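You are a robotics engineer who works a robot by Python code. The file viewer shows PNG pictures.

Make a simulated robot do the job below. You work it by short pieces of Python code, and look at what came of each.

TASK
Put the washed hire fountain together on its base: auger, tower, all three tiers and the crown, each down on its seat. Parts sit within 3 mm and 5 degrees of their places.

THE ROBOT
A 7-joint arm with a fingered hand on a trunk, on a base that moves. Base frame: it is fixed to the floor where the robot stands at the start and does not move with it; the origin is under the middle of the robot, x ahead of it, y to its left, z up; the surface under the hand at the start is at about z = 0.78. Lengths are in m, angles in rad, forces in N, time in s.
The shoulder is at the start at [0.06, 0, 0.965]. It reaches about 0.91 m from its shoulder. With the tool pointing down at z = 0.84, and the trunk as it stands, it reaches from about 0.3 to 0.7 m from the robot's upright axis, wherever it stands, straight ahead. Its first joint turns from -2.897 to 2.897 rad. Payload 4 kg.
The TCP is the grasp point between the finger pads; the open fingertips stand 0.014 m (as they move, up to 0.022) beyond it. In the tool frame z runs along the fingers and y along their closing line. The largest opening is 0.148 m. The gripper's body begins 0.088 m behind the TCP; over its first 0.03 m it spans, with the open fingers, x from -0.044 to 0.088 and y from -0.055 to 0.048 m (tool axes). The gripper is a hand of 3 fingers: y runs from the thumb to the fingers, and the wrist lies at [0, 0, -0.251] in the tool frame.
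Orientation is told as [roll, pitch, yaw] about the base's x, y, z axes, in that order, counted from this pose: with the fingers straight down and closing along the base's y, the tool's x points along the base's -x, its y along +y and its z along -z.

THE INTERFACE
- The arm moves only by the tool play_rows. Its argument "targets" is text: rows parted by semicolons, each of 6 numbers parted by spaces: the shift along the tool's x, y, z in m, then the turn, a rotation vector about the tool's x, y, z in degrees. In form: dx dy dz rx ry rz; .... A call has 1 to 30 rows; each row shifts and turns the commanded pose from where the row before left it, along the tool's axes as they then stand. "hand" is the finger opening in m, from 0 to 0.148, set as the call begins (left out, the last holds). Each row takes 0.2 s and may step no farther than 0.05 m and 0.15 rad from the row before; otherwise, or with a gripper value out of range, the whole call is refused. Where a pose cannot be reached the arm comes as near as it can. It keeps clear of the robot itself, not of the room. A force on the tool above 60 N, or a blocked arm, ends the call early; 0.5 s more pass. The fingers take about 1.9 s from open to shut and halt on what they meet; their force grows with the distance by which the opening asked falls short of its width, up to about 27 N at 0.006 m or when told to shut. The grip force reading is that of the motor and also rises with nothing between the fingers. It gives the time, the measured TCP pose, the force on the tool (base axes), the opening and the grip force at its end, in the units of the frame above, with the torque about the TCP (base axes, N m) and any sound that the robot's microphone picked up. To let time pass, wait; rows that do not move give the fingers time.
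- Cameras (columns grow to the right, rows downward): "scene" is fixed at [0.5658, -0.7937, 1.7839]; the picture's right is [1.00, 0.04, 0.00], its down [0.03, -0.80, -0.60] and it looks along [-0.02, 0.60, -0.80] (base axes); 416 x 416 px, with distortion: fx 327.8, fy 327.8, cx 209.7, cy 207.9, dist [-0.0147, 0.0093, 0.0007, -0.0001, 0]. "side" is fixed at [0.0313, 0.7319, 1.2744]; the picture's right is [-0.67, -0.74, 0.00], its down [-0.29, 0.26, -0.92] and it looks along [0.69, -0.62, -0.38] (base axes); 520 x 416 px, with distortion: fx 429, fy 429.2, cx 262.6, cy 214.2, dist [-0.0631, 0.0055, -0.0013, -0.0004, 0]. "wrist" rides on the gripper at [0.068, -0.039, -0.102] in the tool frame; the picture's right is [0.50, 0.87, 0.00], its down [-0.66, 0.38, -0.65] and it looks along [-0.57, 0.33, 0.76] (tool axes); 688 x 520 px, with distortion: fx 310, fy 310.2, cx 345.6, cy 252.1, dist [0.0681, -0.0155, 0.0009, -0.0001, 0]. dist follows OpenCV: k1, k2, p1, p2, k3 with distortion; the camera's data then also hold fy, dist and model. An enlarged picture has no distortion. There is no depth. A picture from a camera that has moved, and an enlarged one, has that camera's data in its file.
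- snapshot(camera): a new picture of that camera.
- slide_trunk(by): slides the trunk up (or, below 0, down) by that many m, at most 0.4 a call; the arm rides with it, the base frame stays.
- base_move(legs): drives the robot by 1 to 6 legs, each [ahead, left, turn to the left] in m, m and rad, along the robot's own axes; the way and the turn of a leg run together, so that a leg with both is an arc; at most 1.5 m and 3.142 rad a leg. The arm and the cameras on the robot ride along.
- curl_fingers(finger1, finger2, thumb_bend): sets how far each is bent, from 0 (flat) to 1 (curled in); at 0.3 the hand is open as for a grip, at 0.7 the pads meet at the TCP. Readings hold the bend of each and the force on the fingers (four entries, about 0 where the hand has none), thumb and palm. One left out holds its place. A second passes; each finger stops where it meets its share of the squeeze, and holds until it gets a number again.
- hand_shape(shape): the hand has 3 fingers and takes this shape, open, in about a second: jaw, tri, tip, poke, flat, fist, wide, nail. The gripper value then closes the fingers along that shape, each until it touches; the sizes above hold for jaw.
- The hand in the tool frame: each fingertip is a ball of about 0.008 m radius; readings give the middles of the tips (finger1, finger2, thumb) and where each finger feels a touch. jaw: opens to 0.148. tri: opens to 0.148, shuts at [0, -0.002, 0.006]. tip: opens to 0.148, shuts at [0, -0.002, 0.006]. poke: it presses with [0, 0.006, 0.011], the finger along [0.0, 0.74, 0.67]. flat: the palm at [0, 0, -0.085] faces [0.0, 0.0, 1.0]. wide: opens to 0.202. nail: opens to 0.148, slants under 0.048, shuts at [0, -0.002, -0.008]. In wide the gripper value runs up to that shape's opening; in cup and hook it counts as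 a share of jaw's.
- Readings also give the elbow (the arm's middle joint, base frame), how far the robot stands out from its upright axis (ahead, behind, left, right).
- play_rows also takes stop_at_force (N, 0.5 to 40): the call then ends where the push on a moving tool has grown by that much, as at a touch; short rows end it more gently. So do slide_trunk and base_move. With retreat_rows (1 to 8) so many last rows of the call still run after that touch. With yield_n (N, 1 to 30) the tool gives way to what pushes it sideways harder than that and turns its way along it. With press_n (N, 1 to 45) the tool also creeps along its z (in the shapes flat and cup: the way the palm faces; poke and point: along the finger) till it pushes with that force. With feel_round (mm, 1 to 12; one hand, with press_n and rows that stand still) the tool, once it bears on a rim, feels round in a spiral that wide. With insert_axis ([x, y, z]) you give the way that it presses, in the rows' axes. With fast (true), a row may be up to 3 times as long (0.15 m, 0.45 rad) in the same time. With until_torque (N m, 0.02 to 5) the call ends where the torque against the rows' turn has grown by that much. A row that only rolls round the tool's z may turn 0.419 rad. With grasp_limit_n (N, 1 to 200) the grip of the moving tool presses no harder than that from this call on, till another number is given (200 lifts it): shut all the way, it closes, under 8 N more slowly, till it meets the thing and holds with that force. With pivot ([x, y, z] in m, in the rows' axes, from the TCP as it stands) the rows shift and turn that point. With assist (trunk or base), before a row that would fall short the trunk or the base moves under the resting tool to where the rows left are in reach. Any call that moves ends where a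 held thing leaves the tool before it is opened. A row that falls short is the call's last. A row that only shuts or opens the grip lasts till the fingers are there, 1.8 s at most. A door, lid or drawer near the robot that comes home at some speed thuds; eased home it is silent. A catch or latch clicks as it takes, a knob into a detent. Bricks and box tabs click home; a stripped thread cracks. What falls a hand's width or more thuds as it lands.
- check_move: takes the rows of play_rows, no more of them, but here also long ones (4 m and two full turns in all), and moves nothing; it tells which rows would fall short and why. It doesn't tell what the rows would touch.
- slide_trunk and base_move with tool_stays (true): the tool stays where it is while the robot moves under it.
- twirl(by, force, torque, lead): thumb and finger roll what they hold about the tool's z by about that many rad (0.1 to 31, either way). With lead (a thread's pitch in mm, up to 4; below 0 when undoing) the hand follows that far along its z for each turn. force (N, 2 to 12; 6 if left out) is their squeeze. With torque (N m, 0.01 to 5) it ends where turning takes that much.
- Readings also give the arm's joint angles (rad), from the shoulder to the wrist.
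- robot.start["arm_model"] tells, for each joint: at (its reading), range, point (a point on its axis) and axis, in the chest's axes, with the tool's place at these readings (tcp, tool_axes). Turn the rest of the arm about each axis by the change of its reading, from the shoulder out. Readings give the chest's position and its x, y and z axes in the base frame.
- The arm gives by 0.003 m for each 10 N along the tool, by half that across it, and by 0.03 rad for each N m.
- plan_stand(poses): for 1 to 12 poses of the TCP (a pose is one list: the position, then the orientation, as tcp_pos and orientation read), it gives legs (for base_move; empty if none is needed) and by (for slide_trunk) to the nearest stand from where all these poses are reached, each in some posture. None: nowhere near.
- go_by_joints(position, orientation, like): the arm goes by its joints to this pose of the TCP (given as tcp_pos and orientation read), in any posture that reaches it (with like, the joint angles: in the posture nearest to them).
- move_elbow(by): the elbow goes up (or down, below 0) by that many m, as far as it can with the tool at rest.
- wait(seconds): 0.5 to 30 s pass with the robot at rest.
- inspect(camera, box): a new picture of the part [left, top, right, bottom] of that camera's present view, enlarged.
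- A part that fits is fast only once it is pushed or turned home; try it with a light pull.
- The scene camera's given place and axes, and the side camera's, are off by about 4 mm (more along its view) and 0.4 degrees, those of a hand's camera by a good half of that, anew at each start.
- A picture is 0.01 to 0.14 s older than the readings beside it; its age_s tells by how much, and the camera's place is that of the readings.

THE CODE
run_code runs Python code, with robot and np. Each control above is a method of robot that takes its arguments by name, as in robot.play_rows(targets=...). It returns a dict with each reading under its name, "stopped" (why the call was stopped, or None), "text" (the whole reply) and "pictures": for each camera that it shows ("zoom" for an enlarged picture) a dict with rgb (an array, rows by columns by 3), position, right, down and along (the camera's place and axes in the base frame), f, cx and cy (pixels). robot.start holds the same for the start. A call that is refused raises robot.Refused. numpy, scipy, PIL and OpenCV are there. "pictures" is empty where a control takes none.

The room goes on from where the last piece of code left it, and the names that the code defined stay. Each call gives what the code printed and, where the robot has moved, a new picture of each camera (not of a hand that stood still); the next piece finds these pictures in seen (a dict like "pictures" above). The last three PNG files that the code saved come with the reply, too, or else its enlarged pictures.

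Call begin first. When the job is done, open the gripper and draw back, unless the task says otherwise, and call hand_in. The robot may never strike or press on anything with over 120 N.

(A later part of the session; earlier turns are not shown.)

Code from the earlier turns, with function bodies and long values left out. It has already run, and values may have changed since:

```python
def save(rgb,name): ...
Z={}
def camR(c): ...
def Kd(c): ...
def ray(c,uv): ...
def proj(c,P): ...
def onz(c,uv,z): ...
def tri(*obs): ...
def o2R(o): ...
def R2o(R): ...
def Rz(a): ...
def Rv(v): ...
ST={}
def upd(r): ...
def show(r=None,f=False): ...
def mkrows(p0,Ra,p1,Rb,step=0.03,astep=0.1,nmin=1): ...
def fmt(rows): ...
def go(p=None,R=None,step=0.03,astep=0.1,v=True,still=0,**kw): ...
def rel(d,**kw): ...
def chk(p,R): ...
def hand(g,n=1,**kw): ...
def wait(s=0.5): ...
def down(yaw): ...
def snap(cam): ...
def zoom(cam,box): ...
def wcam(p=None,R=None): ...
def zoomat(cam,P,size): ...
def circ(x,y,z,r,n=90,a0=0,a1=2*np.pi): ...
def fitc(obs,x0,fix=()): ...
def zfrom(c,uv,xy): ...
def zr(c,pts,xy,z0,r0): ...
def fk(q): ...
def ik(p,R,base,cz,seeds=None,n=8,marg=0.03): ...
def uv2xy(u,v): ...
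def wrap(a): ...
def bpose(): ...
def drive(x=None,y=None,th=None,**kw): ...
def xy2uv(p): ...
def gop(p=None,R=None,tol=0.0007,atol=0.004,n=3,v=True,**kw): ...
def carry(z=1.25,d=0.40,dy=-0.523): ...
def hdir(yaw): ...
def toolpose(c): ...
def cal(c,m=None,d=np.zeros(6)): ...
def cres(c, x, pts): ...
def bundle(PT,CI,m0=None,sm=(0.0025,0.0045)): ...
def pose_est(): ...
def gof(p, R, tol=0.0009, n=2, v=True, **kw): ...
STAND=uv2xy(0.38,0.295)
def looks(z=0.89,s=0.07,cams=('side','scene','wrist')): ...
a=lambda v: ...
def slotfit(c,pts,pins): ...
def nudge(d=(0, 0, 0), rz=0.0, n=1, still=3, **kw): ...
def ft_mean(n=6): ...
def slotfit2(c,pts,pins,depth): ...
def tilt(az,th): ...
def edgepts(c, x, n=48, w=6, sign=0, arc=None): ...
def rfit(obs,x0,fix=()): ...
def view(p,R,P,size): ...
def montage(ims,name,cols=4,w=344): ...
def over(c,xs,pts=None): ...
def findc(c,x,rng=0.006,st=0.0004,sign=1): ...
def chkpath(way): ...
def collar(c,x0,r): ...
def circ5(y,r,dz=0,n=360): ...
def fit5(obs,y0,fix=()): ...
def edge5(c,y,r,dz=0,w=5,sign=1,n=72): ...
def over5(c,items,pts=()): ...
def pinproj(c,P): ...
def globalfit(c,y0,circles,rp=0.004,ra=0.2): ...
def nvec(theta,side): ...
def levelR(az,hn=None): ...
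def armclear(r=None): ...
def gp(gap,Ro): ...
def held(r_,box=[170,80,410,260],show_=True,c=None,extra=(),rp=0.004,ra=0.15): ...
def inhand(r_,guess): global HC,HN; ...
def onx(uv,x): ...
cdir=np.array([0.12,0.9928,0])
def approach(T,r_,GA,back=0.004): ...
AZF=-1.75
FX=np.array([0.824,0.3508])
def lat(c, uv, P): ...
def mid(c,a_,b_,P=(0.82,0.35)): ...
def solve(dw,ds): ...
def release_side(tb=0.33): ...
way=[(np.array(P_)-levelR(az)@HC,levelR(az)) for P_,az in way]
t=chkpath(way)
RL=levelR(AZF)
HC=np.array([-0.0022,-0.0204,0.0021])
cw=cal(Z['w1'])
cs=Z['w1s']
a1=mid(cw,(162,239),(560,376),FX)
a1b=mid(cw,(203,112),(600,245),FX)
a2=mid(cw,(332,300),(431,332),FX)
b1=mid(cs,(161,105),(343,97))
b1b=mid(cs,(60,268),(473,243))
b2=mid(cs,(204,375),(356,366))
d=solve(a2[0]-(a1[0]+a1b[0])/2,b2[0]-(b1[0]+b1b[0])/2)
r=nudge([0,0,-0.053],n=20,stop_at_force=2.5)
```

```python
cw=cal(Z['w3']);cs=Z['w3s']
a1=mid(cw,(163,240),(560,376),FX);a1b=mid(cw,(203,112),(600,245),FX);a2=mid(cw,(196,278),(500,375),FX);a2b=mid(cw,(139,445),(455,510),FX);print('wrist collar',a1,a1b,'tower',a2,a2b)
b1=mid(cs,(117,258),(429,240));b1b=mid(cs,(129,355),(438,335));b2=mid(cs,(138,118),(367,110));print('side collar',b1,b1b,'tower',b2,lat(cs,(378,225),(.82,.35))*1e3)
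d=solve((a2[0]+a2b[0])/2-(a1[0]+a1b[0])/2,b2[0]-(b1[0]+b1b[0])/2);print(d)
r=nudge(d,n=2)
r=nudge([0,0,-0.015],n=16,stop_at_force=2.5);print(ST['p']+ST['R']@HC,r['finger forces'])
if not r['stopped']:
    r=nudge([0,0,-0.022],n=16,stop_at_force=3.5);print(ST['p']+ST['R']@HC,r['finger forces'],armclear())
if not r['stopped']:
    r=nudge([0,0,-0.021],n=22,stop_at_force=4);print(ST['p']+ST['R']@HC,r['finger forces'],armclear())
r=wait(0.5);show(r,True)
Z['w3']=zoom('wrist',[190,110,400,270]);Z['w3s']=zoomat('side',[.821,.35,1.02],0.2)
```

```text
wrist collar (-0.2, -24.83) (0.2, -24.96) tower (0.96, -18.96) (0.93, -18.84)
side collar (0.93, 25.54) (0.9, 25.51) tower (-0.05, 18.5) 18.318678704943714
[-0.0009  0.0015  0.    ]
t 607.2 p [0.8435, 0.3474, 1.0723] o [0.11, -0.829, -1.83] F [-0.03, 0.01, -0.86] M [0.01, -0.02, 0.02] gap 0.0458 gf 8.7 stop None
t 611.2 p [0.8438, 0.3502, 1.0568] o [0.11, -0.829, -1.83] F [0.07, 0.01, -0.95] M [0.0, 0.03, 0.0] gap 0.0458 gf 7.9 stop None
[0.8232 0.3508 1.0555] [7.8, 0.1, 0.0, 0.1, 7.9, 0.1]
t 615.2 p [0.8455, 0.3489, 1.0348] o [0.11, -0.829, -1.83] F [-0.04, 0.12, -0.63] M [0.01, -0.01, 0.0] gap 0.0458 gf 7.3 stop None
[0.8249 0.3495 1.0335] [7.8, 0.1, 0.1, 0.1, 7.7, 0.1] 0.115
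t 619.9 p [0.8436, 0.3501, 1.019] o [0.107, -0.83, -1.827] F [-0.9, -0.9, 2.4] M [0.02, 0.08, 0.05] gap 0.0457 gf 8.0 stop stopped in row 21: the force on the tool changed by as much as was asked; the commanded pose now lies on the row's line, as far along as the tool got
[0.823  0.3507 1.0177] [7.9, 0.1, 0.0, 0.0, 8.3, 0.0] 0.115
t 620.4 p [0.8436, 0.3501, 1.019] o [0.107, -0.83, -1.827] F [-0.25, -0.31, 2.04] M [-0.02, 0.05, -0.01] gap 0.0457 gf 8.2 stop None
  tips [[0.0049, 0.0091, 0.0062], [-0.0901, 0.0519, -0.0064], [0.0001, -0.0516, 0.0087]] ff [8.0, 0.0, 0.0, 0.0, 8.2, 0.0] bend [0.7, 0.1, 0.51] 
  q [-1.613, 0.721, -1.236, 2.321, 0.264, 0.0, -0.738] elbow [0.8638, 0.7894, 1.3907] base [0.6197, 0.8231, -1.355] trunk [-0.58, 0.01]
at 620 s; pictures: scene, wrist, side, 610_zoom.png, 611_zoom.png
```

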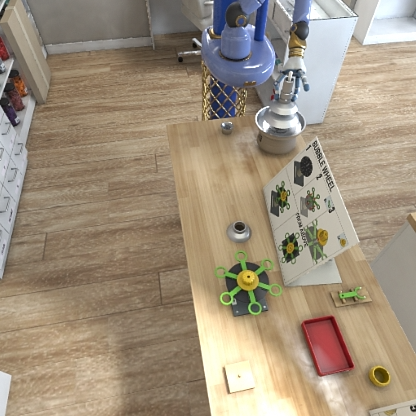

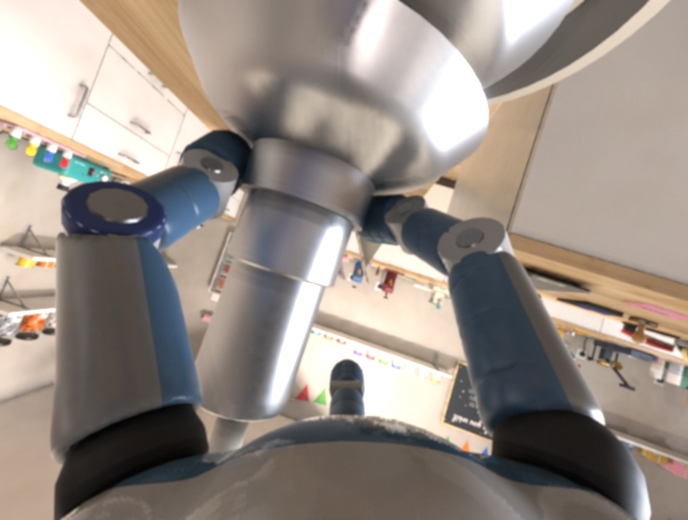

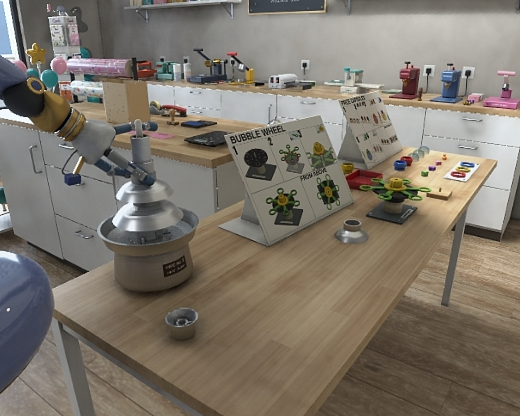

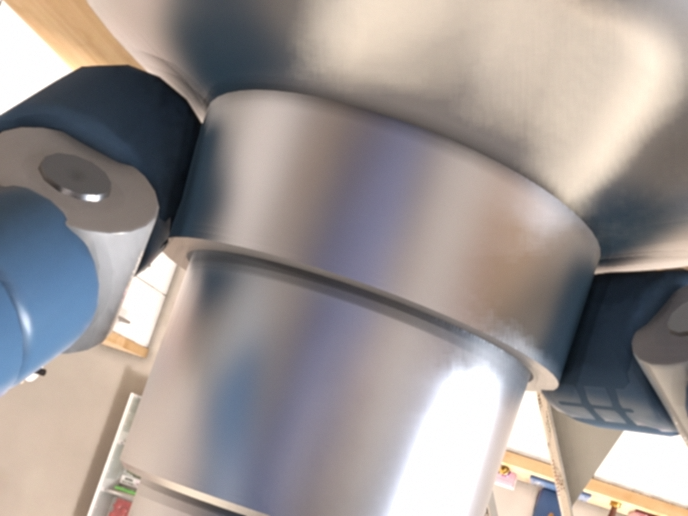

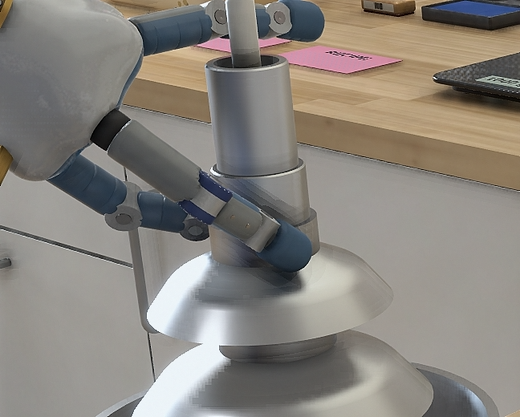

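```python
def release_side2(b0):
    cy=ST['R']@cdir;cy[2]=0;cy/=np.linalg.norm(cy);back=np.array([-cy[1],cy[0],0]);back*=np.sign(back@(-ST['R'][:,2]))
    r=nudge(cy*0.001+[0,0,0.0012],still=1)
    r=upd(robot.curl_fingers(thumb_bend=b0-0.025));show(r,True)
    r=nudge(cy*0.0025,still=1)
    r=upd(robot.curl_fingers(thumb_bend=0.34));show(r,True)
    r=nudge(cy*0.004+[0,0,0.004],n=2,still=0);r=nudge([0,0,0.005],n=2);r=wait(0.5);show(r,True)
    return back
back=release_side2(0.51)
if max(ST['r']['finger forces'])<1.0:
    r=nudge(back*0.07+[0,0,0.02],n=16,stop_at_force=2.5);show(r,True)
Z['v1']=zoom('wrist',[120,20,480,400]);Z['v1s']=zoomat('side',[.821,.35,1.0],0.24)
```

```text
t 620.9 p [0.8452, 0.3505, 1.0201] o [0.108, -0.829, -1.83] F [-1.7, -1.0, -0.7] M [0.01, 0.0, 0.02] gap 0.0457 gf 8.1 stop None
t 622.2 p [0.8448, 0.3508, 1.0201] o [0.111, -0.829, -1.832] F [0.97, -0.15, -0.04] M [-0.02, -0.02, 0.0] gap 0.0463 gf 4.0 stop None
  tips [[0.0094, 0.0066, 0.0073], [-0.0901, 0.0519, -0.0064], [-0.0003, -0.0526, 0.0076]] ff [4.2, 0.0, 0.0, 0.0, 4.2, 0.0] bend [0.68, 0.1, 0.5] 
  q [-1.618, 0.719, -1.241, 2.32, 0.265, 0.003, -0.738] elbow [0.8623, 0.7897, 1.3886] base [0.6197, 0.8231, -1.355] trunk [-0.58, 0.01]
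t 623.0 p [0.8481, 0.3501, 1.0192] o [0.111, -0.828, -1.83] F [0.2, 0.8, 0.2] M [-0.01, 0.0, 0.01] gap 0.0467 gf 3.8 stop None
t 624.3 p [0.8486, 0.3502, 1.0195] o [0.111, -0.831, -1.831] F [1.65, 0.03, -0.08] M [0.01, 0.02, -0.02] gap 0.064 gf 1.2 stop None
  tips [[0.0063, 0.0039, 0.0061], [-0.0901, 0.0519, -0.0064], [0.0002, -0.0743, 0.0059]] ff [1.9, 0.0, 0.1, 0.0, 0.0, 0.0] bend [0.7, 0.1, 0.36] 
  q [-1.618, 0.724, -1.239, 2.311, 0.267, 0.012, -0.735] elbow [0.8613, 0.7915, 1.3864] base [0.6197, 0.8231, -1.355] trunk [-0.58, 0.01]
t 625.3 p [0.8505, 0.349, 1.025] o [0.111, -0.831, -1.831] F [1.8, -0.2, -1.0] M [-0.03, 0.01, 0.0] gap 0.0712 gf 1.0 stop None
t 626.8 p [0.8517, 0.3491, 1.0298] o [0.111, -0.831, -1.831] F [-0.27, 0.11, 0.15] M [-0.02, 0.0, -0.01] gap 0.0658 gf 0.1 stop None
t 627.3 p [0.8517, 0.3491, 1.0297] o [0.111, -0.831, -1.831] F [0.37, -0.18, 0.26] M [0.01, 0.05, -0.02] gap 0.0667 gf 0.1 stop None
  tips [[0.0059, 0.0023, 0.0045], [-0.0901, 0.0519, -0.0064], [-0.0008, -0.0779, 0.0054]] ff [0.1, 0.1, 0.0, 0.1, 0.0, 0.1] bend [0.71, 0.1, 0.35] 
  q [-1.642, 0.719, -1.271, 2.295, 0.26, 0.045, -0.737] elbow [0.861, 0.793, 1.3912] base [0.6197, 0.8231, -1.355] trunk [-0.58, 0.01]
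t 632.0 p [0.857, 0.4192, 1.0493] o [0.111, -0.831, -1.831] F [-0.33, 0.12, 0.2] M [0.02, -0.05, -0.02] gap 0.0667 gf 0.1 stop None
t 632.0 p [0.857, 0.4192, 1.0493] o [0.111, -0.831, -1.831] F [-0.33, 0.12, 0.2] M [0.02, -0.05, -0.02] gap 0.0667 gf 0.1 stop None
  tips [[0.0059, 0.0023, 0.0045], [-0.0901, 0.0519, -0.0064], [-0.0008, -0.0779, 0.0054]] ff [0.1, 0.1, 0.0, 0.0, 0.0, 0.0] bend [0.71, 0.1, 0.35] 
  q [-2.0, 0.634, -1.436, 2.416, -0.49, 0.183, 0.07] elbow [0.8137, 0.86, 1.4137] base [0.6197, 0.8231, -1.355] trunk [-0.58, 0.01]
at 632 s; pictures: scene, wrist, side, 621_zoom.png, 622_zoom.png
```

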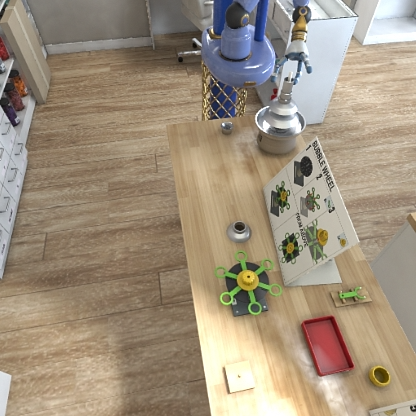

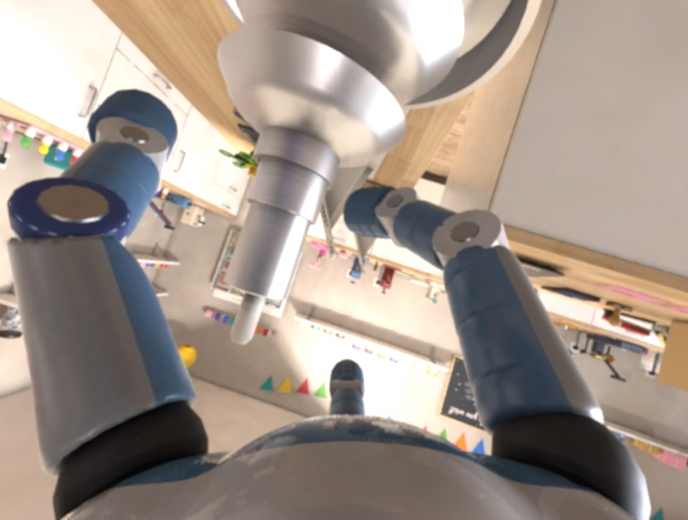

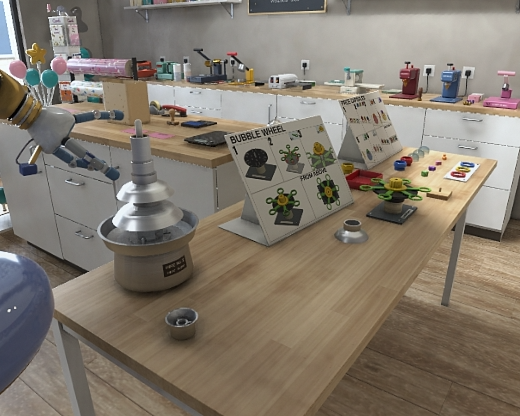

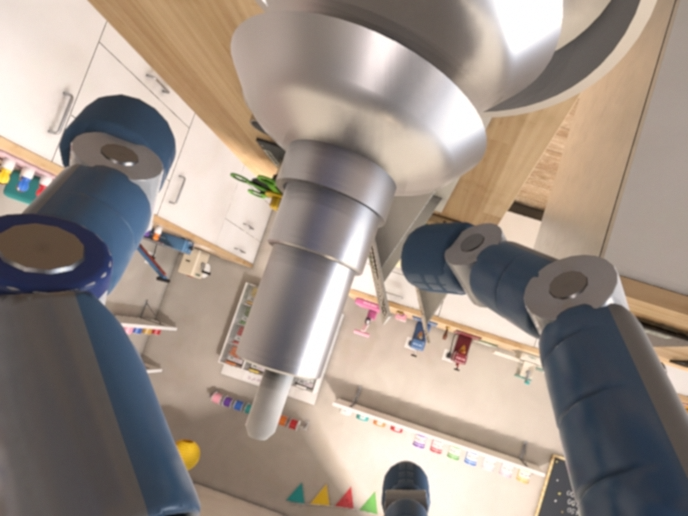

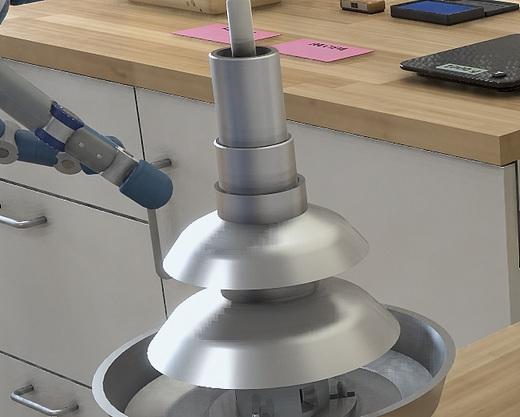

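```python
r=nudge([0,0.005,0.21],n=12,still=0,grasp_limit_n=200);print(armclear(),r['joint angles']);assert 'out of reach' not in r['text']
p,R=carry(1.28,0.41,-0.523);print(p,chk(p,R))
r=go(p,R,step=0.02,astep=0.05);print(r['joint angles'],r['elbow'])
q,e=ik(p,R,bpose(),1.144,seeds=[0,-0.03,0,1.6,0,1.55,-1.05],n=1);print(q,e)
```

```text
t 636.0 p [0.8569, 0.4241, 1.2602] o [0.111, -0.828, -1.832] F [-0.4, 0.4, -0.7] M [-0.01, -0.02, -0.03] gap 0.0643 gf 0.0 stop None
0.302 [-1.745, -0.297, -0.771, 2.042, -1.08, 1.262, 0.162]
[0.7075 0.4226 1.28  ] every row is in reach
fingertips at the last pose, as now bent (base frame): [[0.712, 0.426, 1.274], [0.73, 0.32, 1.286], [0.634, 0.444, 1.273]]
t 639.8 p [0.7081, 0.4225, 1.2791] o [0.004, 0.002, -1.871] F [0.0, -0.2, -0.2] M [0.01, 0.01, 0.0] gap 0.0643 gf 0.1 stop None
[-1.874, -0.597, -1.201, 1.56, -0.564, 1.784, -0.443] [0.4937, 0.6455, 1.431]
[ 0.0003 -0.0247  0.0007  1.5565 -0.0001  1.6097 -1.0474] 2.816118781319139e-08
at 640 s; pictures: scene, wrist, side
```

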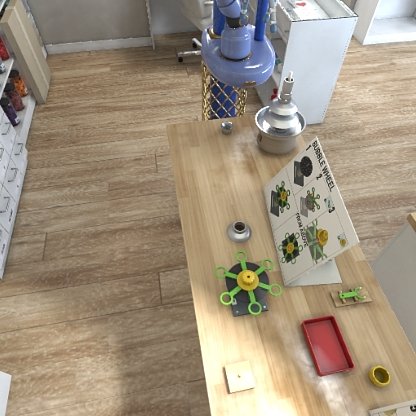

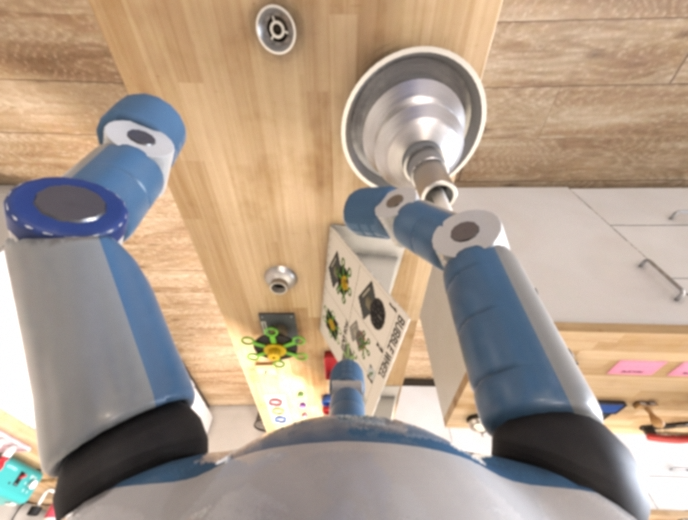

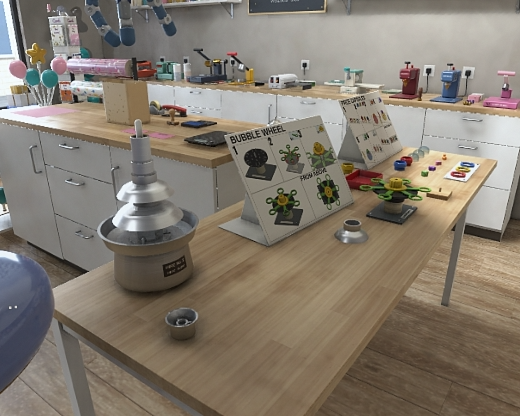

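```python
r=drive(0.55,1.02)
p,R=carry(1.28,0.41,-0.523)
r=upd(robot.go_by_joints(position=[float(v) for v in p],orientation=[float(v) for v in R2o(R)],like=[float(v) for v in q]));show(r,True)
r=upd(robot.hand_shape(shape='tri'));r=hand(0.09,n=3)
r=drive(-0.15,0.95)
if not r['stopped']: r=drive(-0.18,0.35)
if not r['stopped']: r=drive(*uv2xy(-0.43,-0.50),-0.05)
if not r['stopped']: r=drive(*uv2xy(-0.36,-0.52))
SM=np.array([0.648,-0.143,0.8187])
r=go(SM+[-0.02,0,0.22],down(-0.6),step=0.025)
r=go(SM+[-0.01,0,0.09],down(-0.6),step=0.02,still=3);show(r,True)
c=cal(zoomat('wrist',SM,0.09));x,e,pts=findc(c,[*SM,0.0193],rng=0.009,st=0.0006);print(x,e,len(pts));save(over(c,[x],pts),'m.png')
```

```text
base [0.5488, 1.0195, -1.354] tcp [0.6373, 0.618, 1.2794] [0.004, 0.0, -1.871] stop None
t 645.1 p [0.6366, 0.6197, 1.28] o [-0.003, 0.0, -1.88] F [-0.4, 0.2, 0.5] M [0.0, 0.06, 0.02] gap 0.0643 gf 0.1 stop None
  tips [[0.0059, 0.0023, 0.0045], [-0.0901, 0.0519, -0.0064], [-0.0001, -0.0758, 0.0066]] ff [0.1, 0.1, 0.0, 0.1, 0.0, 0.0] bend [0.71, 0.1, 0.36] 
  q [-0.26, -0.028, -0.248, 1.56, -0.01, 1.607, -1.031] elbow [0.564, 0.9315, 1.4815] base [0.549, 1.0192, -1.354] trunk [-0.58, 0.01]
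base [-0.1441, 0.95, -1.349] tcp [-0.0562, 0.5505, 1.2802] [-0.003, -0.002, -1.88] stop None
base [-0.1758, 0.3316, -1.348] tcp [-0.0838, -0.0625, 1.2802] [-0.003, -0.002, -1.871] stop None
base [-0.0019, -0.1264, -0.046] tcp [0.4056, -0.1445, 1.2808] [-0.003, -0.004, -0.572] stop None
base [0.0697, -0.13, -0.049] tcp [0.4779, -0.1519, 1.28] [-0.003, -0.004, -0.572] stop None
t 669.1 p [0.6281, -0.142, 1.0393] o [-0.008, 0.003, -0.597] F [0.3, -0.3, 0.8] M [0.0, 0.01, 0.0] gap 0.0918 gf 0.1 stop None
t 671.1 p [0.6384, -0.1432, 0.9094] o [0.006, 0.002, -0.596] F [0.26, -0.12, -0.34] M [0.0, 0.01, 0.03] gap 0.0918 gf 0.1 stop None
t 671.1 p [0.6384, -0.1432, 0.9094] o [0.006, 0.002, -0.596] F [0.26, -0.12, -0.34] M [0.0, 0.01, 0.03] gap 0.0918 gf 0.1 stop None
  tips [[0.0452, 0.0262, 0.006], [-0.0453, 0.0267, 0.0057], [0.0, -0.0527, 0.0057]] ff [0.0, 0.1, 0.0, 0.1, 0.0, 0.0] bend [0.46, 0.46, 0.46] 
  q [-0.159, 0.759, -0.183, 1.62, 0.187, 0.78, -1.127] elbow [0.3874, -0.1133, 1.366] base [0.0695, -0.1299, -0.049] trunk [-0.58, 0.01]
[ 0.6503 -0.1425  0.8187  0.0194] 0.04 48
at 671 s; pictures: scene, wrist, side, m.png
```

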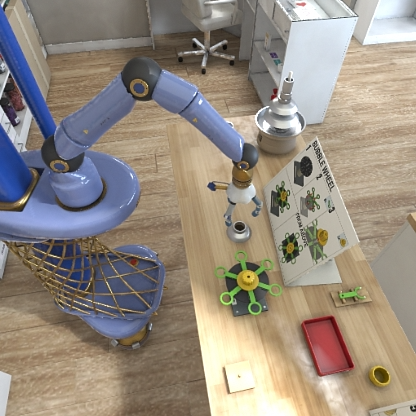

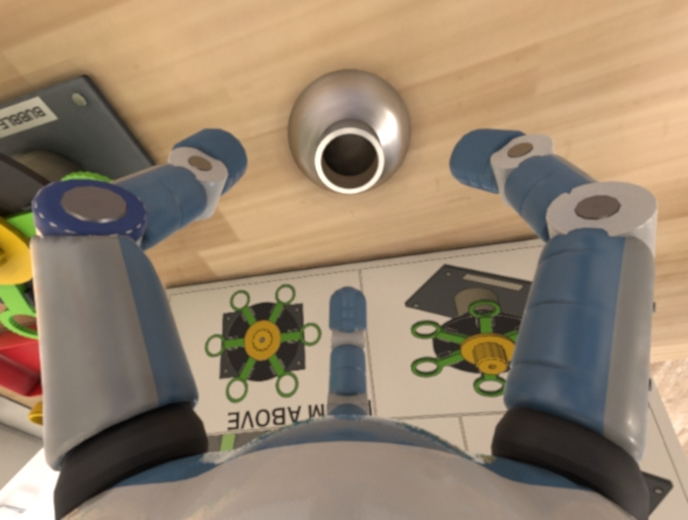

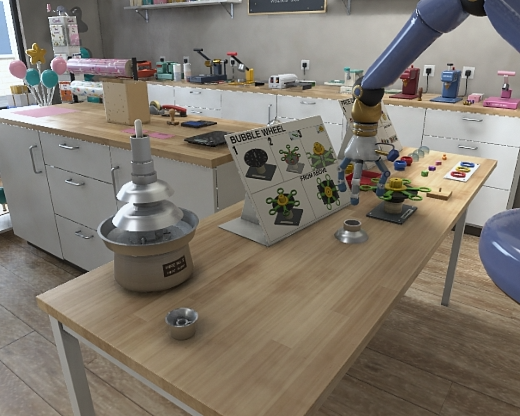

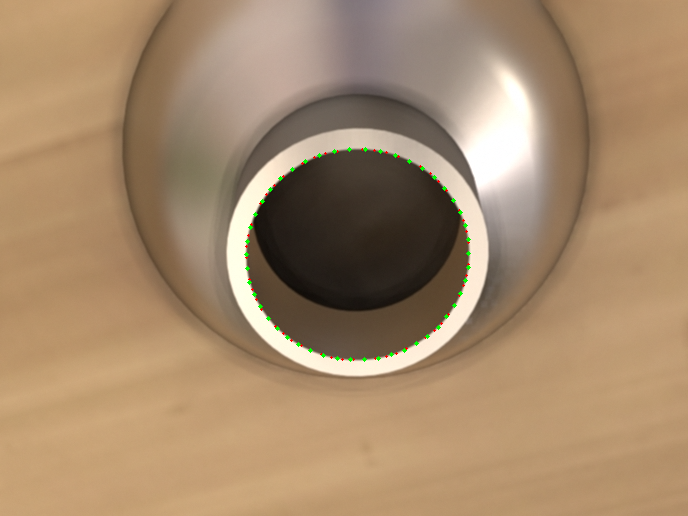

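```python
SM=np.array([0.6503,-0.1425,0.8187]);r=hand(0.068,n=3)
r=gof(SM+[0,0,0.025],down(-0.6),step=0.012,n=1)
c=cal(zoomat('wrist',SM,0.07));x,e,pts=findc(c,[*SM,0.0194],rng=0.003,st=0.0005);print(x,e,len(pts),c['T'][0])
d=np.r_[x[:2]-c['T'][0][:2],0.8172-c['T'][0][2]];print(d)
r=nudge(d,n=10,stop_at_force=3);show(r,True)
c=cal(zoomat('wrist',SM,0.09));x,e,pts=findc(c,[*x[:3],0.0194],rng=0.003,st=0.0005);print(x,e,len(pts),c['T'][0]);save(over(c,[x],pts),'m.png')
```

```text
t 675.5 p [0.652, -0.1434, 0.8449] o [0.004, 0.002, -0.603] F [-0.01, 0.09, 0.29] M [0.01, 0.0, -0.03] gap 0.0674 gf 0.0 stop None
[ 0.6495 -0.1429  0.8187  0.0194] 0.02 48 [ 0.6517 -0.1435  0.8453]
[-0.0022  0.0006 -0.0281]
t 678.3 p [0.6506, -0.1417, 0.8179] o [0.004, 0.002, -0.603] F [-0.13, -0.27, 0.08] M [-0.01, 0.0, 0.03] gap 0.0674 gf 0.1 stop None
t 678.3 p [0.6506, -0.1417, 0.8179] o [0.004, 0.002, -0.603] F [-0.13, -0.27, 0.08] M [-0.01, 0.0, 0.03] gap 0.0674 gf 0.1 stop None
  tips [[0.036, 0.0205, 0.0064], [-0.0356, 0.0199, 0.0062], [0.0002, -0.0415, 0.007]] ff [0.0, 0.0, 0.0, 0.0, 0.0, 0.0] bend [0.52, 0.51, 0.52] 
  q [-0.127, 0.972, -0.141, 1.534, 0.202, 0.649, -1.124] elbow [0.4282, -0.1161, 1.3046] base [0.0695, -0.1299, -0.049] trunk [-0.58, 0.01]
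[ 0.6499 -0.1423  0.8187  0.0193] 0.22 48 [ 0.6499 -0.1428  0.8175]
at 678 s; pictures: scene, wrist, side, m.png
```

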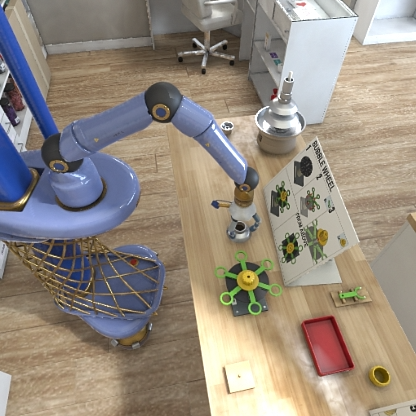

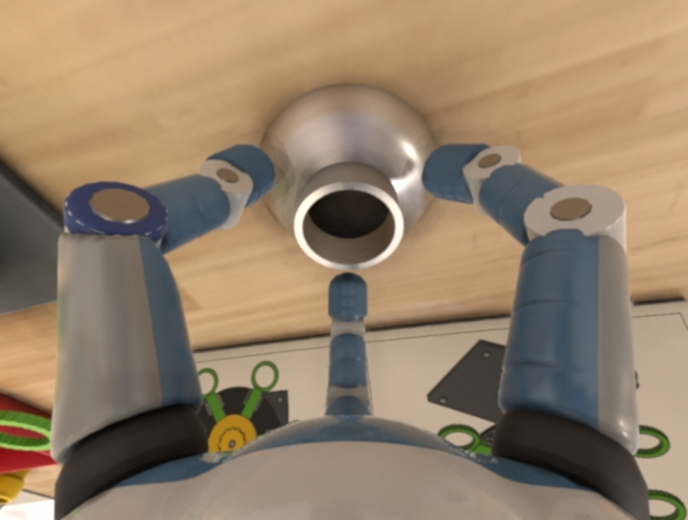

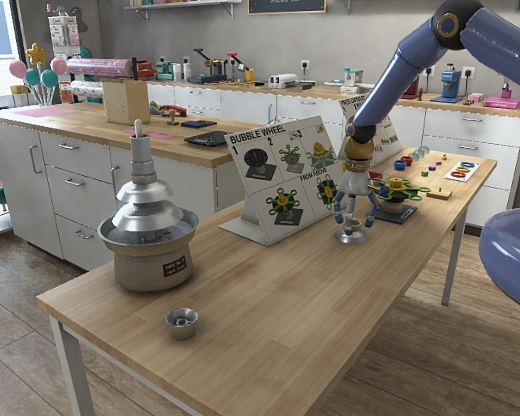

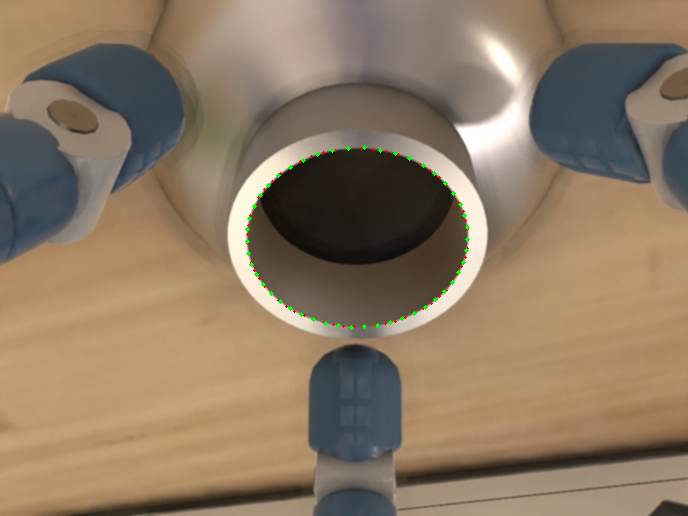

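```python
r=hand(0.0,n=2,grasp_limit_n=10);r=wait(0.5);show(r,True);print(r.get('touch'))
r=nudge([0,0,0.03],n=6);show(r,True)
HC=np.array([0,0,-0.001]);HN=np.array([0,0,-1.])
y,HC,HN,c=held(.0194,box=[260,130,440,300],ra=0.08)
```

```text
t 680.6 p [0.6507, -0.1417, 0.8178] o [0.004, 0.002, -0.603] F [-0.28, -0.19, -0.02] M [-0.01, 0.0, -0.01] gap 0.0387 gf 10.2 stop None
  tips [[0.0237, 0.014, 0.0057], [-0.0236, 0.0139, 0.0061], [0.0004, -0.0253, 0.0055]] ff [9.0, 8.9, 0.1, 0.1, 9.0, 0.1] bend [0.59, 0.59, 0.6] 
  q [-0.127, 0.972, -0.141, 1.534, 0.202, 0.649, -1.126] elbow [0.4282, -0.1161, 1.3046] base [0.0695, -0.1299, -0.049] trunk [-0.58, 0.01]
[[0.019, 0.011, 0.005], [-0.0195, 0.0105, 0.0059], [-0.0007, -0.021, 0.0053]]
t 682.5 p [0.6496, -0.1434, 0.8467] o [0.004, 0.002, -0.603] F [-0.18, -0.09, -0.29] M [0.0, 0.01, 0.0] gap 0.0387 gf 9.8 stop None
t 682.5 p [0.6496, -0.1434, 0.8467] o [0.004, 0.002, -0.603] F [-0.18, -0.09, -0.29] M [0.0, 0.01, 0.0] gap 0.0387 gf 9.8 stop None
  tips [[0.0237, 0.014, 0.0057], [-0.0236, 0.0139, 0.0061], [0.0004, -0.0253, 0.0055]] ff [8.9, 9.0, 0.0, 0.1, 9.0, 0.1] bend [0.59, 0.59, 0.6] 
  q [-0.133, 0.908, -0.148, 1.55, 0.19, 0.696, -1.115] elbow [0.4174, -0.1202, 1.3228] base [0.0695, -0.1299, -0.049] trunk [-0.58, 0.01]
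held [ 0.6522 -0.1419  0.8459  0.0079 -0.017 ] -4.2 0.13 21 in hand [-0.0015  0.0025  0.0008] theta -0.7 side -0.7
at 683 s; pictures: scene, wrist, side, held.png
```

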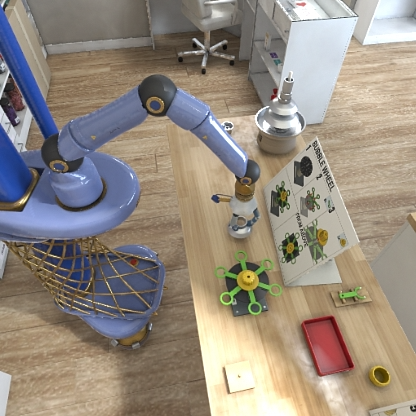

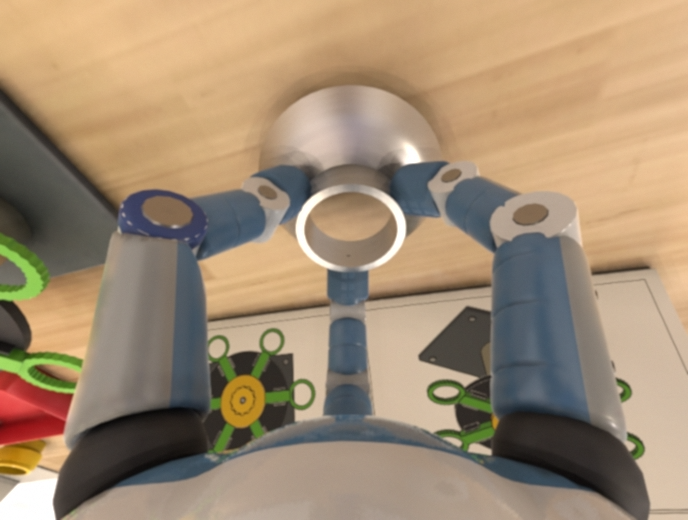

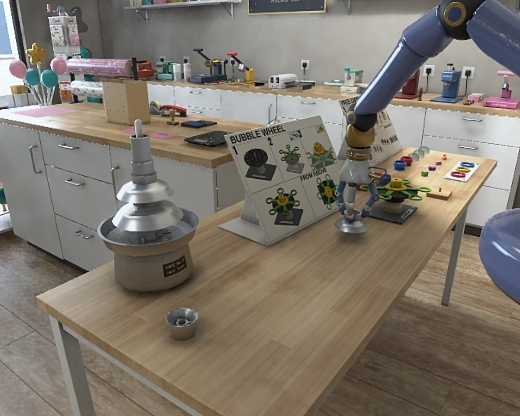

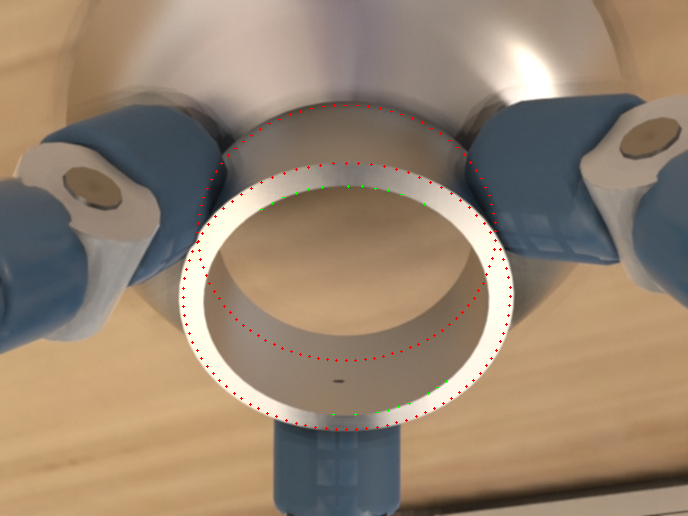

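```python
r=nudge([-0.03,0,0.12],n=8,still=0)
p,R=carry(1.22,0.42,-0.523);r=go(p,R,step=0.02);print(r['joint angles'],r['finger forces'])
r=drive(*uv2xy(-0.44,-0.48))
if not r['stopped']: r=drive(None,None,-1.356)
if not r['stopped']: r=drive(-0.18,0.35)
if not r['stopped']: r=drive(-0.15,0.95)
if not r['stopped']: r=drive(0.58,1.0,-1.356)
if not r['stopped']: r=drive(*STAND)
show(r,True)
y,HC,HN,c=held(.0194,box=[260,130,440,300],ra=0.08)
```

```text
t 684.5 p [0.6201, -0.1427, 0.9667] o [0.005, 0.0, -0.603] F [-0.2, -0.1, -0.5] M [-0.01, 0.0, 0.04] gap 0.0387 gf 10.6 stop None
t 688.0 p [0.4885, -0.1512, 1.2221] o [0.0, 0.005, -0.568] F [0.2, -0.3, 0.8] M [-0.03, 0.01, 0.03] gap 0.0382 gf 9.9 stop None
  err 0.0023 0.0064
[-0.216, -0.002, -0.215, 1.714, 0.003, 1.435, -1.045] [8.5, 8.9, 0.1, 0.1, 8.6, 0.1]
base [-0.0186, -0.1159, -0.043] tcp [0.4018, -0.1321, 1.2223] [-0.003, -0.002, -0.568] stop None
base [-0.0194, -0.1173, -1.356] tcp [0.0738, -0.5261, 1.2214] [-0.004, 0.002, -1.879] stop None
base [-0.1812, 0.3545, -1.354] tcp [-0.0882, -0.0544, 1.2215] [-0.004, -0.002, -1.878] stop None
base [-0.1538, 0.9562, -1.347] tcp [-0.0588, 0.5467, 1.2197] [-0.004, -0.002, -1.877] stop None
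base [0.5947, 1.0064, -1.356] tcp [0.6881, 0.5936, 1.2216] [-0.003, -0.004, -1.882] stop None
base [0.6224, 0.813, -1.357] tcp [0.7126, 0.4065, 1.2207] [-0.003, -0.004, -1.882] stop None
t 707.2 p [0.7126, 0.4065, 1.2207] o [-0.003, -0.004, -1.882] F [-0.4, 0.4, -0.2] M [-0.01, 0.01, 0.01] gap 0.0378 gf 9.9 stop None
  tips [[0.0239, 0.0142, 0.0065], [-0.0236, 0.0139, 0.0061], [0.0004, -0.0253, 0.0055]] ff [8.4, 8.9, 0.1, 0.1, 8.3, 0.0] bend [0.59, 0.59, 0.6] 
  q [-0.22, -0.003, -0.211, 1.716, -0.005, 1.429, -1.037] elbow [0.6431, 0.7219, 1.4819] base [0.6224, 0.813, -1.357] trunk [-0.58, 0.01]
held [ 0.714   0.4048  1.2208 -0.0192  0.0122] -4.07 0.1 53 in hand [-0.001   0.0021 -0.0001] theta -1.0 side 0.2
at 707 s; pictures: scene, wrist, side, held.png
```

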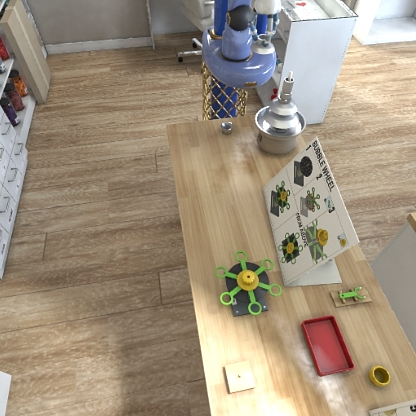

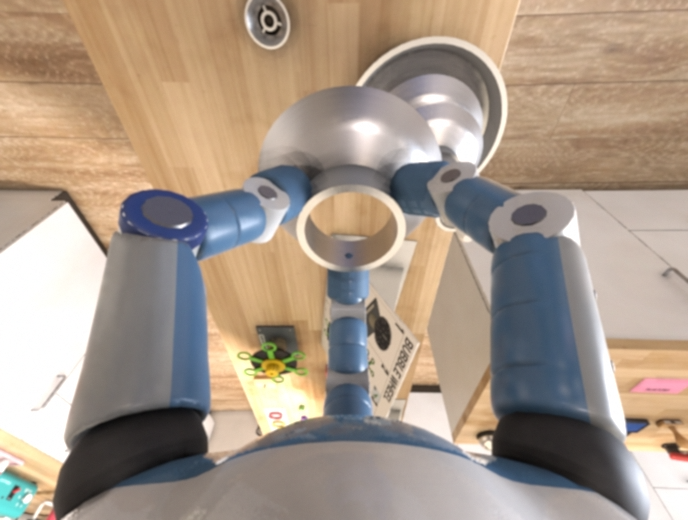

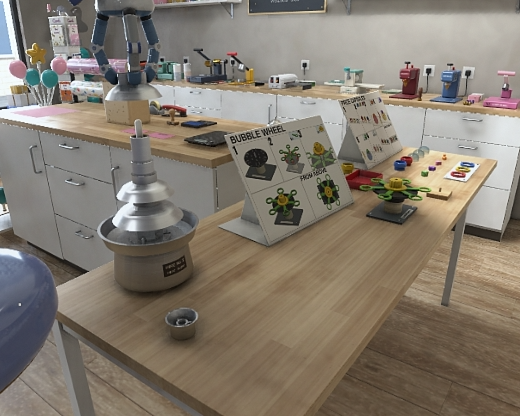

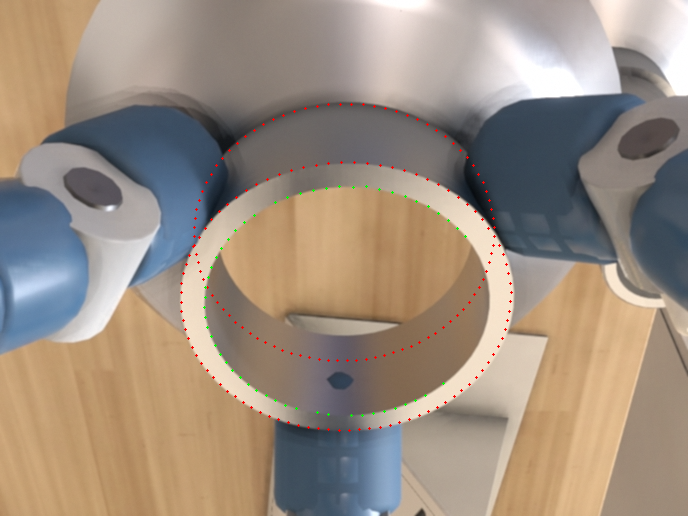

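```python
r=nudge([0,0,0],still=3,grasp_limit_n=6.5);show(r,True)
HN=np.array([0.01,0.0,-1.]);HN/=np.linalg.norm(HN);HC=np.array([-0.001,0.002,0.])
def levelD(yaw):
    R=down(yaw);n=R@HN;ax=np.cross(n,[0,0,1.]);return Rv(ax)@R
RL=levelD(-2.487)
r=gof(np.array([0.8238,0.3505,1.19])-RL@HC,RL,step=0.012,astep=0.05,n=1);print(r['joint angles'])
r=nudge([0,0,-0.069],n=16,stop_at_force=2.5);show(r,True)
Z['w1']=zoom('wrist',[270,140,430,290]);Z['w1s']=zoomat('side',[.821,.35,1.085],0.10)
print(ST['p']+ST['R']@HC)
```

```text
t 708.3 p [0.7128, 0.406, 1.2204] o [-0.003, -0.004, -1.882] F [-0.12, -0.12, -0.73] M [-0.03, -0.04, 0.04] gap 0.0386 gf 6.9 stop None
t 708.3 p [0.7128, 0.406, 1.2204] o [-0.003, -0.004, -1.882] F [-0.12, -0.12, -0.73] M [-0.03, -0.04, 0.04] gap 0.0386 gf 6.9 stop None
  tips [[0.0239, 0.0142, 0.0065], [-0.0236, 0.0139, 0.0061], [0.0004, -0.0253, 0.0055]] ff [5.8, 6.1, 0.0, 0.0, 6.2, 0.0] bend [0.59, 0.59, 0.6] 
  q [-0.22, -0.003, -0.211, 1.716, -0.005, 1.429, -1.037] elbow [0.6431, 0.7219, 1.4819] base [0.6224, 0.8133, -1.357] trunk [-0.58, 0.01]
t 712.5 p [0.824, 0.3545, 1.1923] o [0.001, 0.015, -2.494] F [0.17, 0.25, -0.48] M [0.02, 0.02, 0.02] gap 0.0384 gf 6.1 stop None
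[-0.342, 0.262, -0.161, 1.482, 0.058, 1.403, -0.257]
t 716.5 p [0.8246, 0.3529, 1.1214] o [0.001, 0.015, -2.494] F [0.23, 0.17, -0.7] M [0.0, 0.02, -0.01] gap 0.0384 gf 6.3 stop None
t 716.5 p [0.8246, 0.3529, 1.1214] o [0.001, 0.015, -2.494] F [0.23, 0.17, -0.7] M [0.0, 0.02, -0.01] gap 0.0384 gf 6.3 stop None
  tips [[0.0241, 0.0139, 0.0043], [-0.0236, 0.0139, 0.0061], [0.0004, -0.0253, 0.0055]] ff [6.3, 5.8, 0.0, 0.1, 6.0, 0.0] bend [0.59, 0.59, 0.6] 
  q [-0.337, 0.293, -0.152, 1.653, 0.063, 1.201, -0.265] elbow [0.6967, 0.6423, 1.4569] base [0.6224, 0.8133, -1.357] trunk [-0.58, 0.01]
[0.825  0.3507 1.1214]
at 717 s; pictures: scene, wrist, side, 668_zoom.png, 669_zoom.png
```

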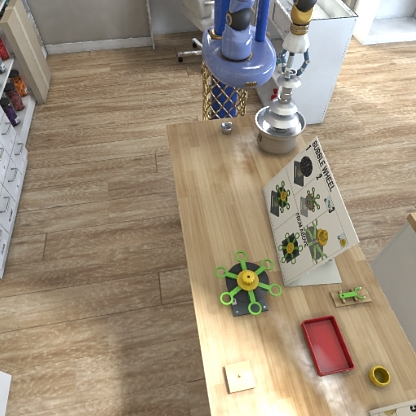

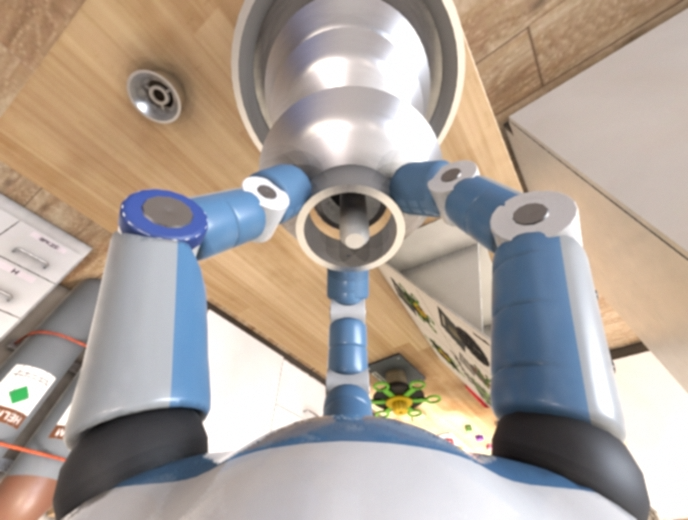

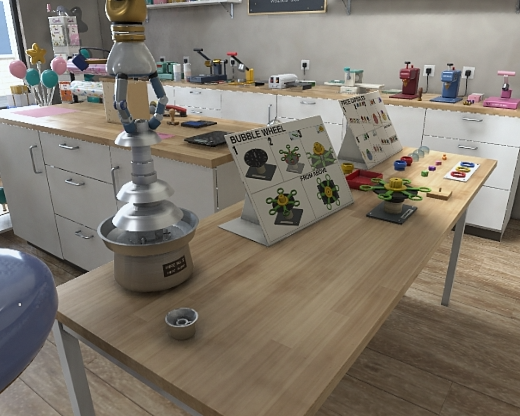

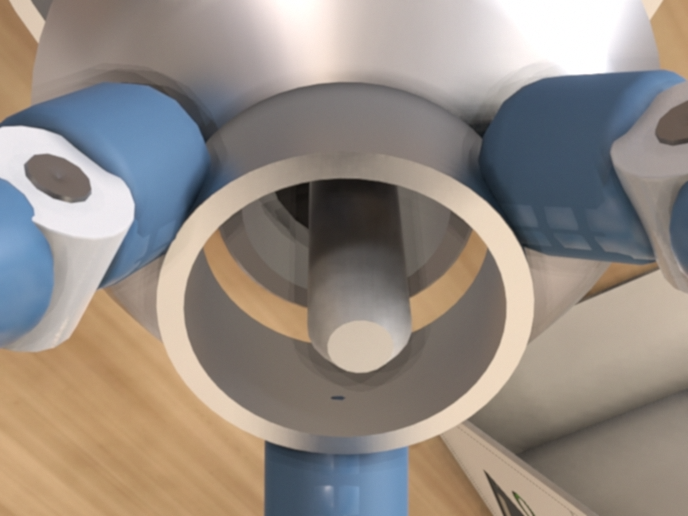

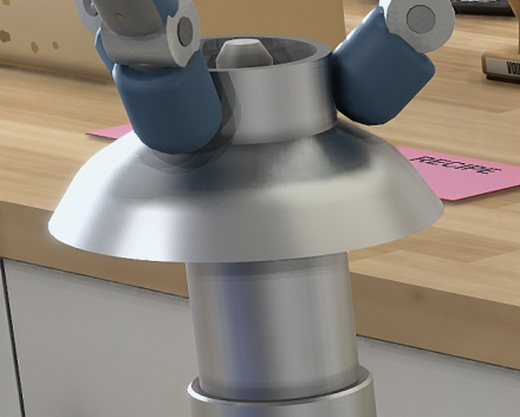

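```python
cw=cal(Z['w1']);cs=Z['w1s']
VD=np.r_[FX,0]-cw['position'];VD[2]=0;VD/=np.linalg.norm(VD);VR=np.array([VD[1],-VD[0],0])
a1=mid(cw,(157,305),(534,305),FX);a1b=mid(cw,(204,250),(487,250),FX);a2=mid(cw,(221,232),(472,232),FX);a3=mid(cw,(308,320),(411,322),FX);print('wrist collar',a1,a1b,'tower',a2,'auger',a3)
b1=mid(cs,(48,230),(444,207));b2=mid(cs,(186,265),(347,255));b3=mid(cs,(188,393),(373,380));b4=mid(cs,(215,55),(274,53));print('side rim',b1,'tower',b2,b3,'auger',b4)
d=solve(a2[0]-a1b[0],(b2[0]+b3[0])/2-b1[0]);print(d)
r=nudge(d,n=2)
r=nudge([0,0,-0.017],n=18,stop_at_force=2.5);print(ST['p']+ST['R']@HC,r['finger forces'])
if not r['stopped']:
    r=nudge([0,0,-0.024],n=16,stop_at_force=3.5);print(ST['p']+ST['R']@HC,r['finger forces'])
if not r['stopped']:
    r=nudge([0,0,-0.021],n=22,stop_at_force=4);print(ST['p']+ST['R']@HC,r['finger forces'])
r=wait(0.5);show(r,True)
Z['w3']=zoom('wrist',[250,140,450,420]);Z['w3s']=zoomat('side',[.821,.35,1.05],0.2)
```

```text
wrist collar (0.14, -22.6) (-0.08, -18.45) tower (-0.29, -16.83) auger (-1.68, -6.28)
side rim (-3.66, 45.99) tower (-0.54, 18.85) (-0.53, 21.99) auger (-0.42, 6.74)
[-0.0009 -0.003   0.    ]
t 717.6 p [0.8223, 0.3505, 1.1214] o [0.001, 0.015, -2.494] F [-0.36, -0.07, -0.37] M [-0.02, -0.04, 0.01] gap 0.0384 gf 6.3 stop None
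t 722.0 p [0.823, 0.3515, 1.1052] o [0.001, 0.015, -2.494] F [-0.09, 1.1, -0.51] M [0.01, 0.02, -0.01] gap 0.0389 gf 6.7 stop None
[0.8234 0.3493 1.1052] [6.0, 5.9, 0.0, 0.0, 6.2, 0.0]
t 726.0 p [0.8219, 0.3509, 1.083] o [0.001, 0.015, -2.494] F [-0.21, 0.14, -0.73] M [0.02, -0.02, 0.03] gap 0.0388 gf 6.2 stop None
[0.8223 0.3487 1.083 ] [5.8, 5.7, 0.0, 0.0, 6.6, 0.0]
t 731.2 p [0.8228, 0.3508, 1.0616] o [0.001, 0.015, -2.494] F [0.07, 0.11, -0.09] M [0.03, 0.0, -0.01] gap 0.0388 gf 6.1 stop None
[0.8232 0.3486 1.0616] [5.8, 6.1, 0.0, 0.1, 6.1, 0.1]
t 731.7 p [0.8228, 0.3508, 1.0616] o [0.001, 0.015, -2.494] F [-0.53, 0.15, -0.48] M [0.01, -0.01, 0.0] gap 0.0388 gf 6.6 stop None
  tips [[0.0238, 0.0142, 0.006], [-0.0236, 0.0139, 0.0061], [0.0004, -0.0253, 0.0055]] ff [5.9, 6.0, 0.0, 0.1, 6.2, 0.1] bend [0.59, 0.59, 0.6] 
  q [-0.325, 0.36, -0.143, 1.752, 0.075, 1.037, -0.281] elbow [0.7097, 0.6199, 1.4456] base [0.6224, 0.8133, -1.357] trunk [-0.58, 0.01]
at 732 s; pictures: scene, wrist, side, 676_zoom.png, 677_zoom.png
```

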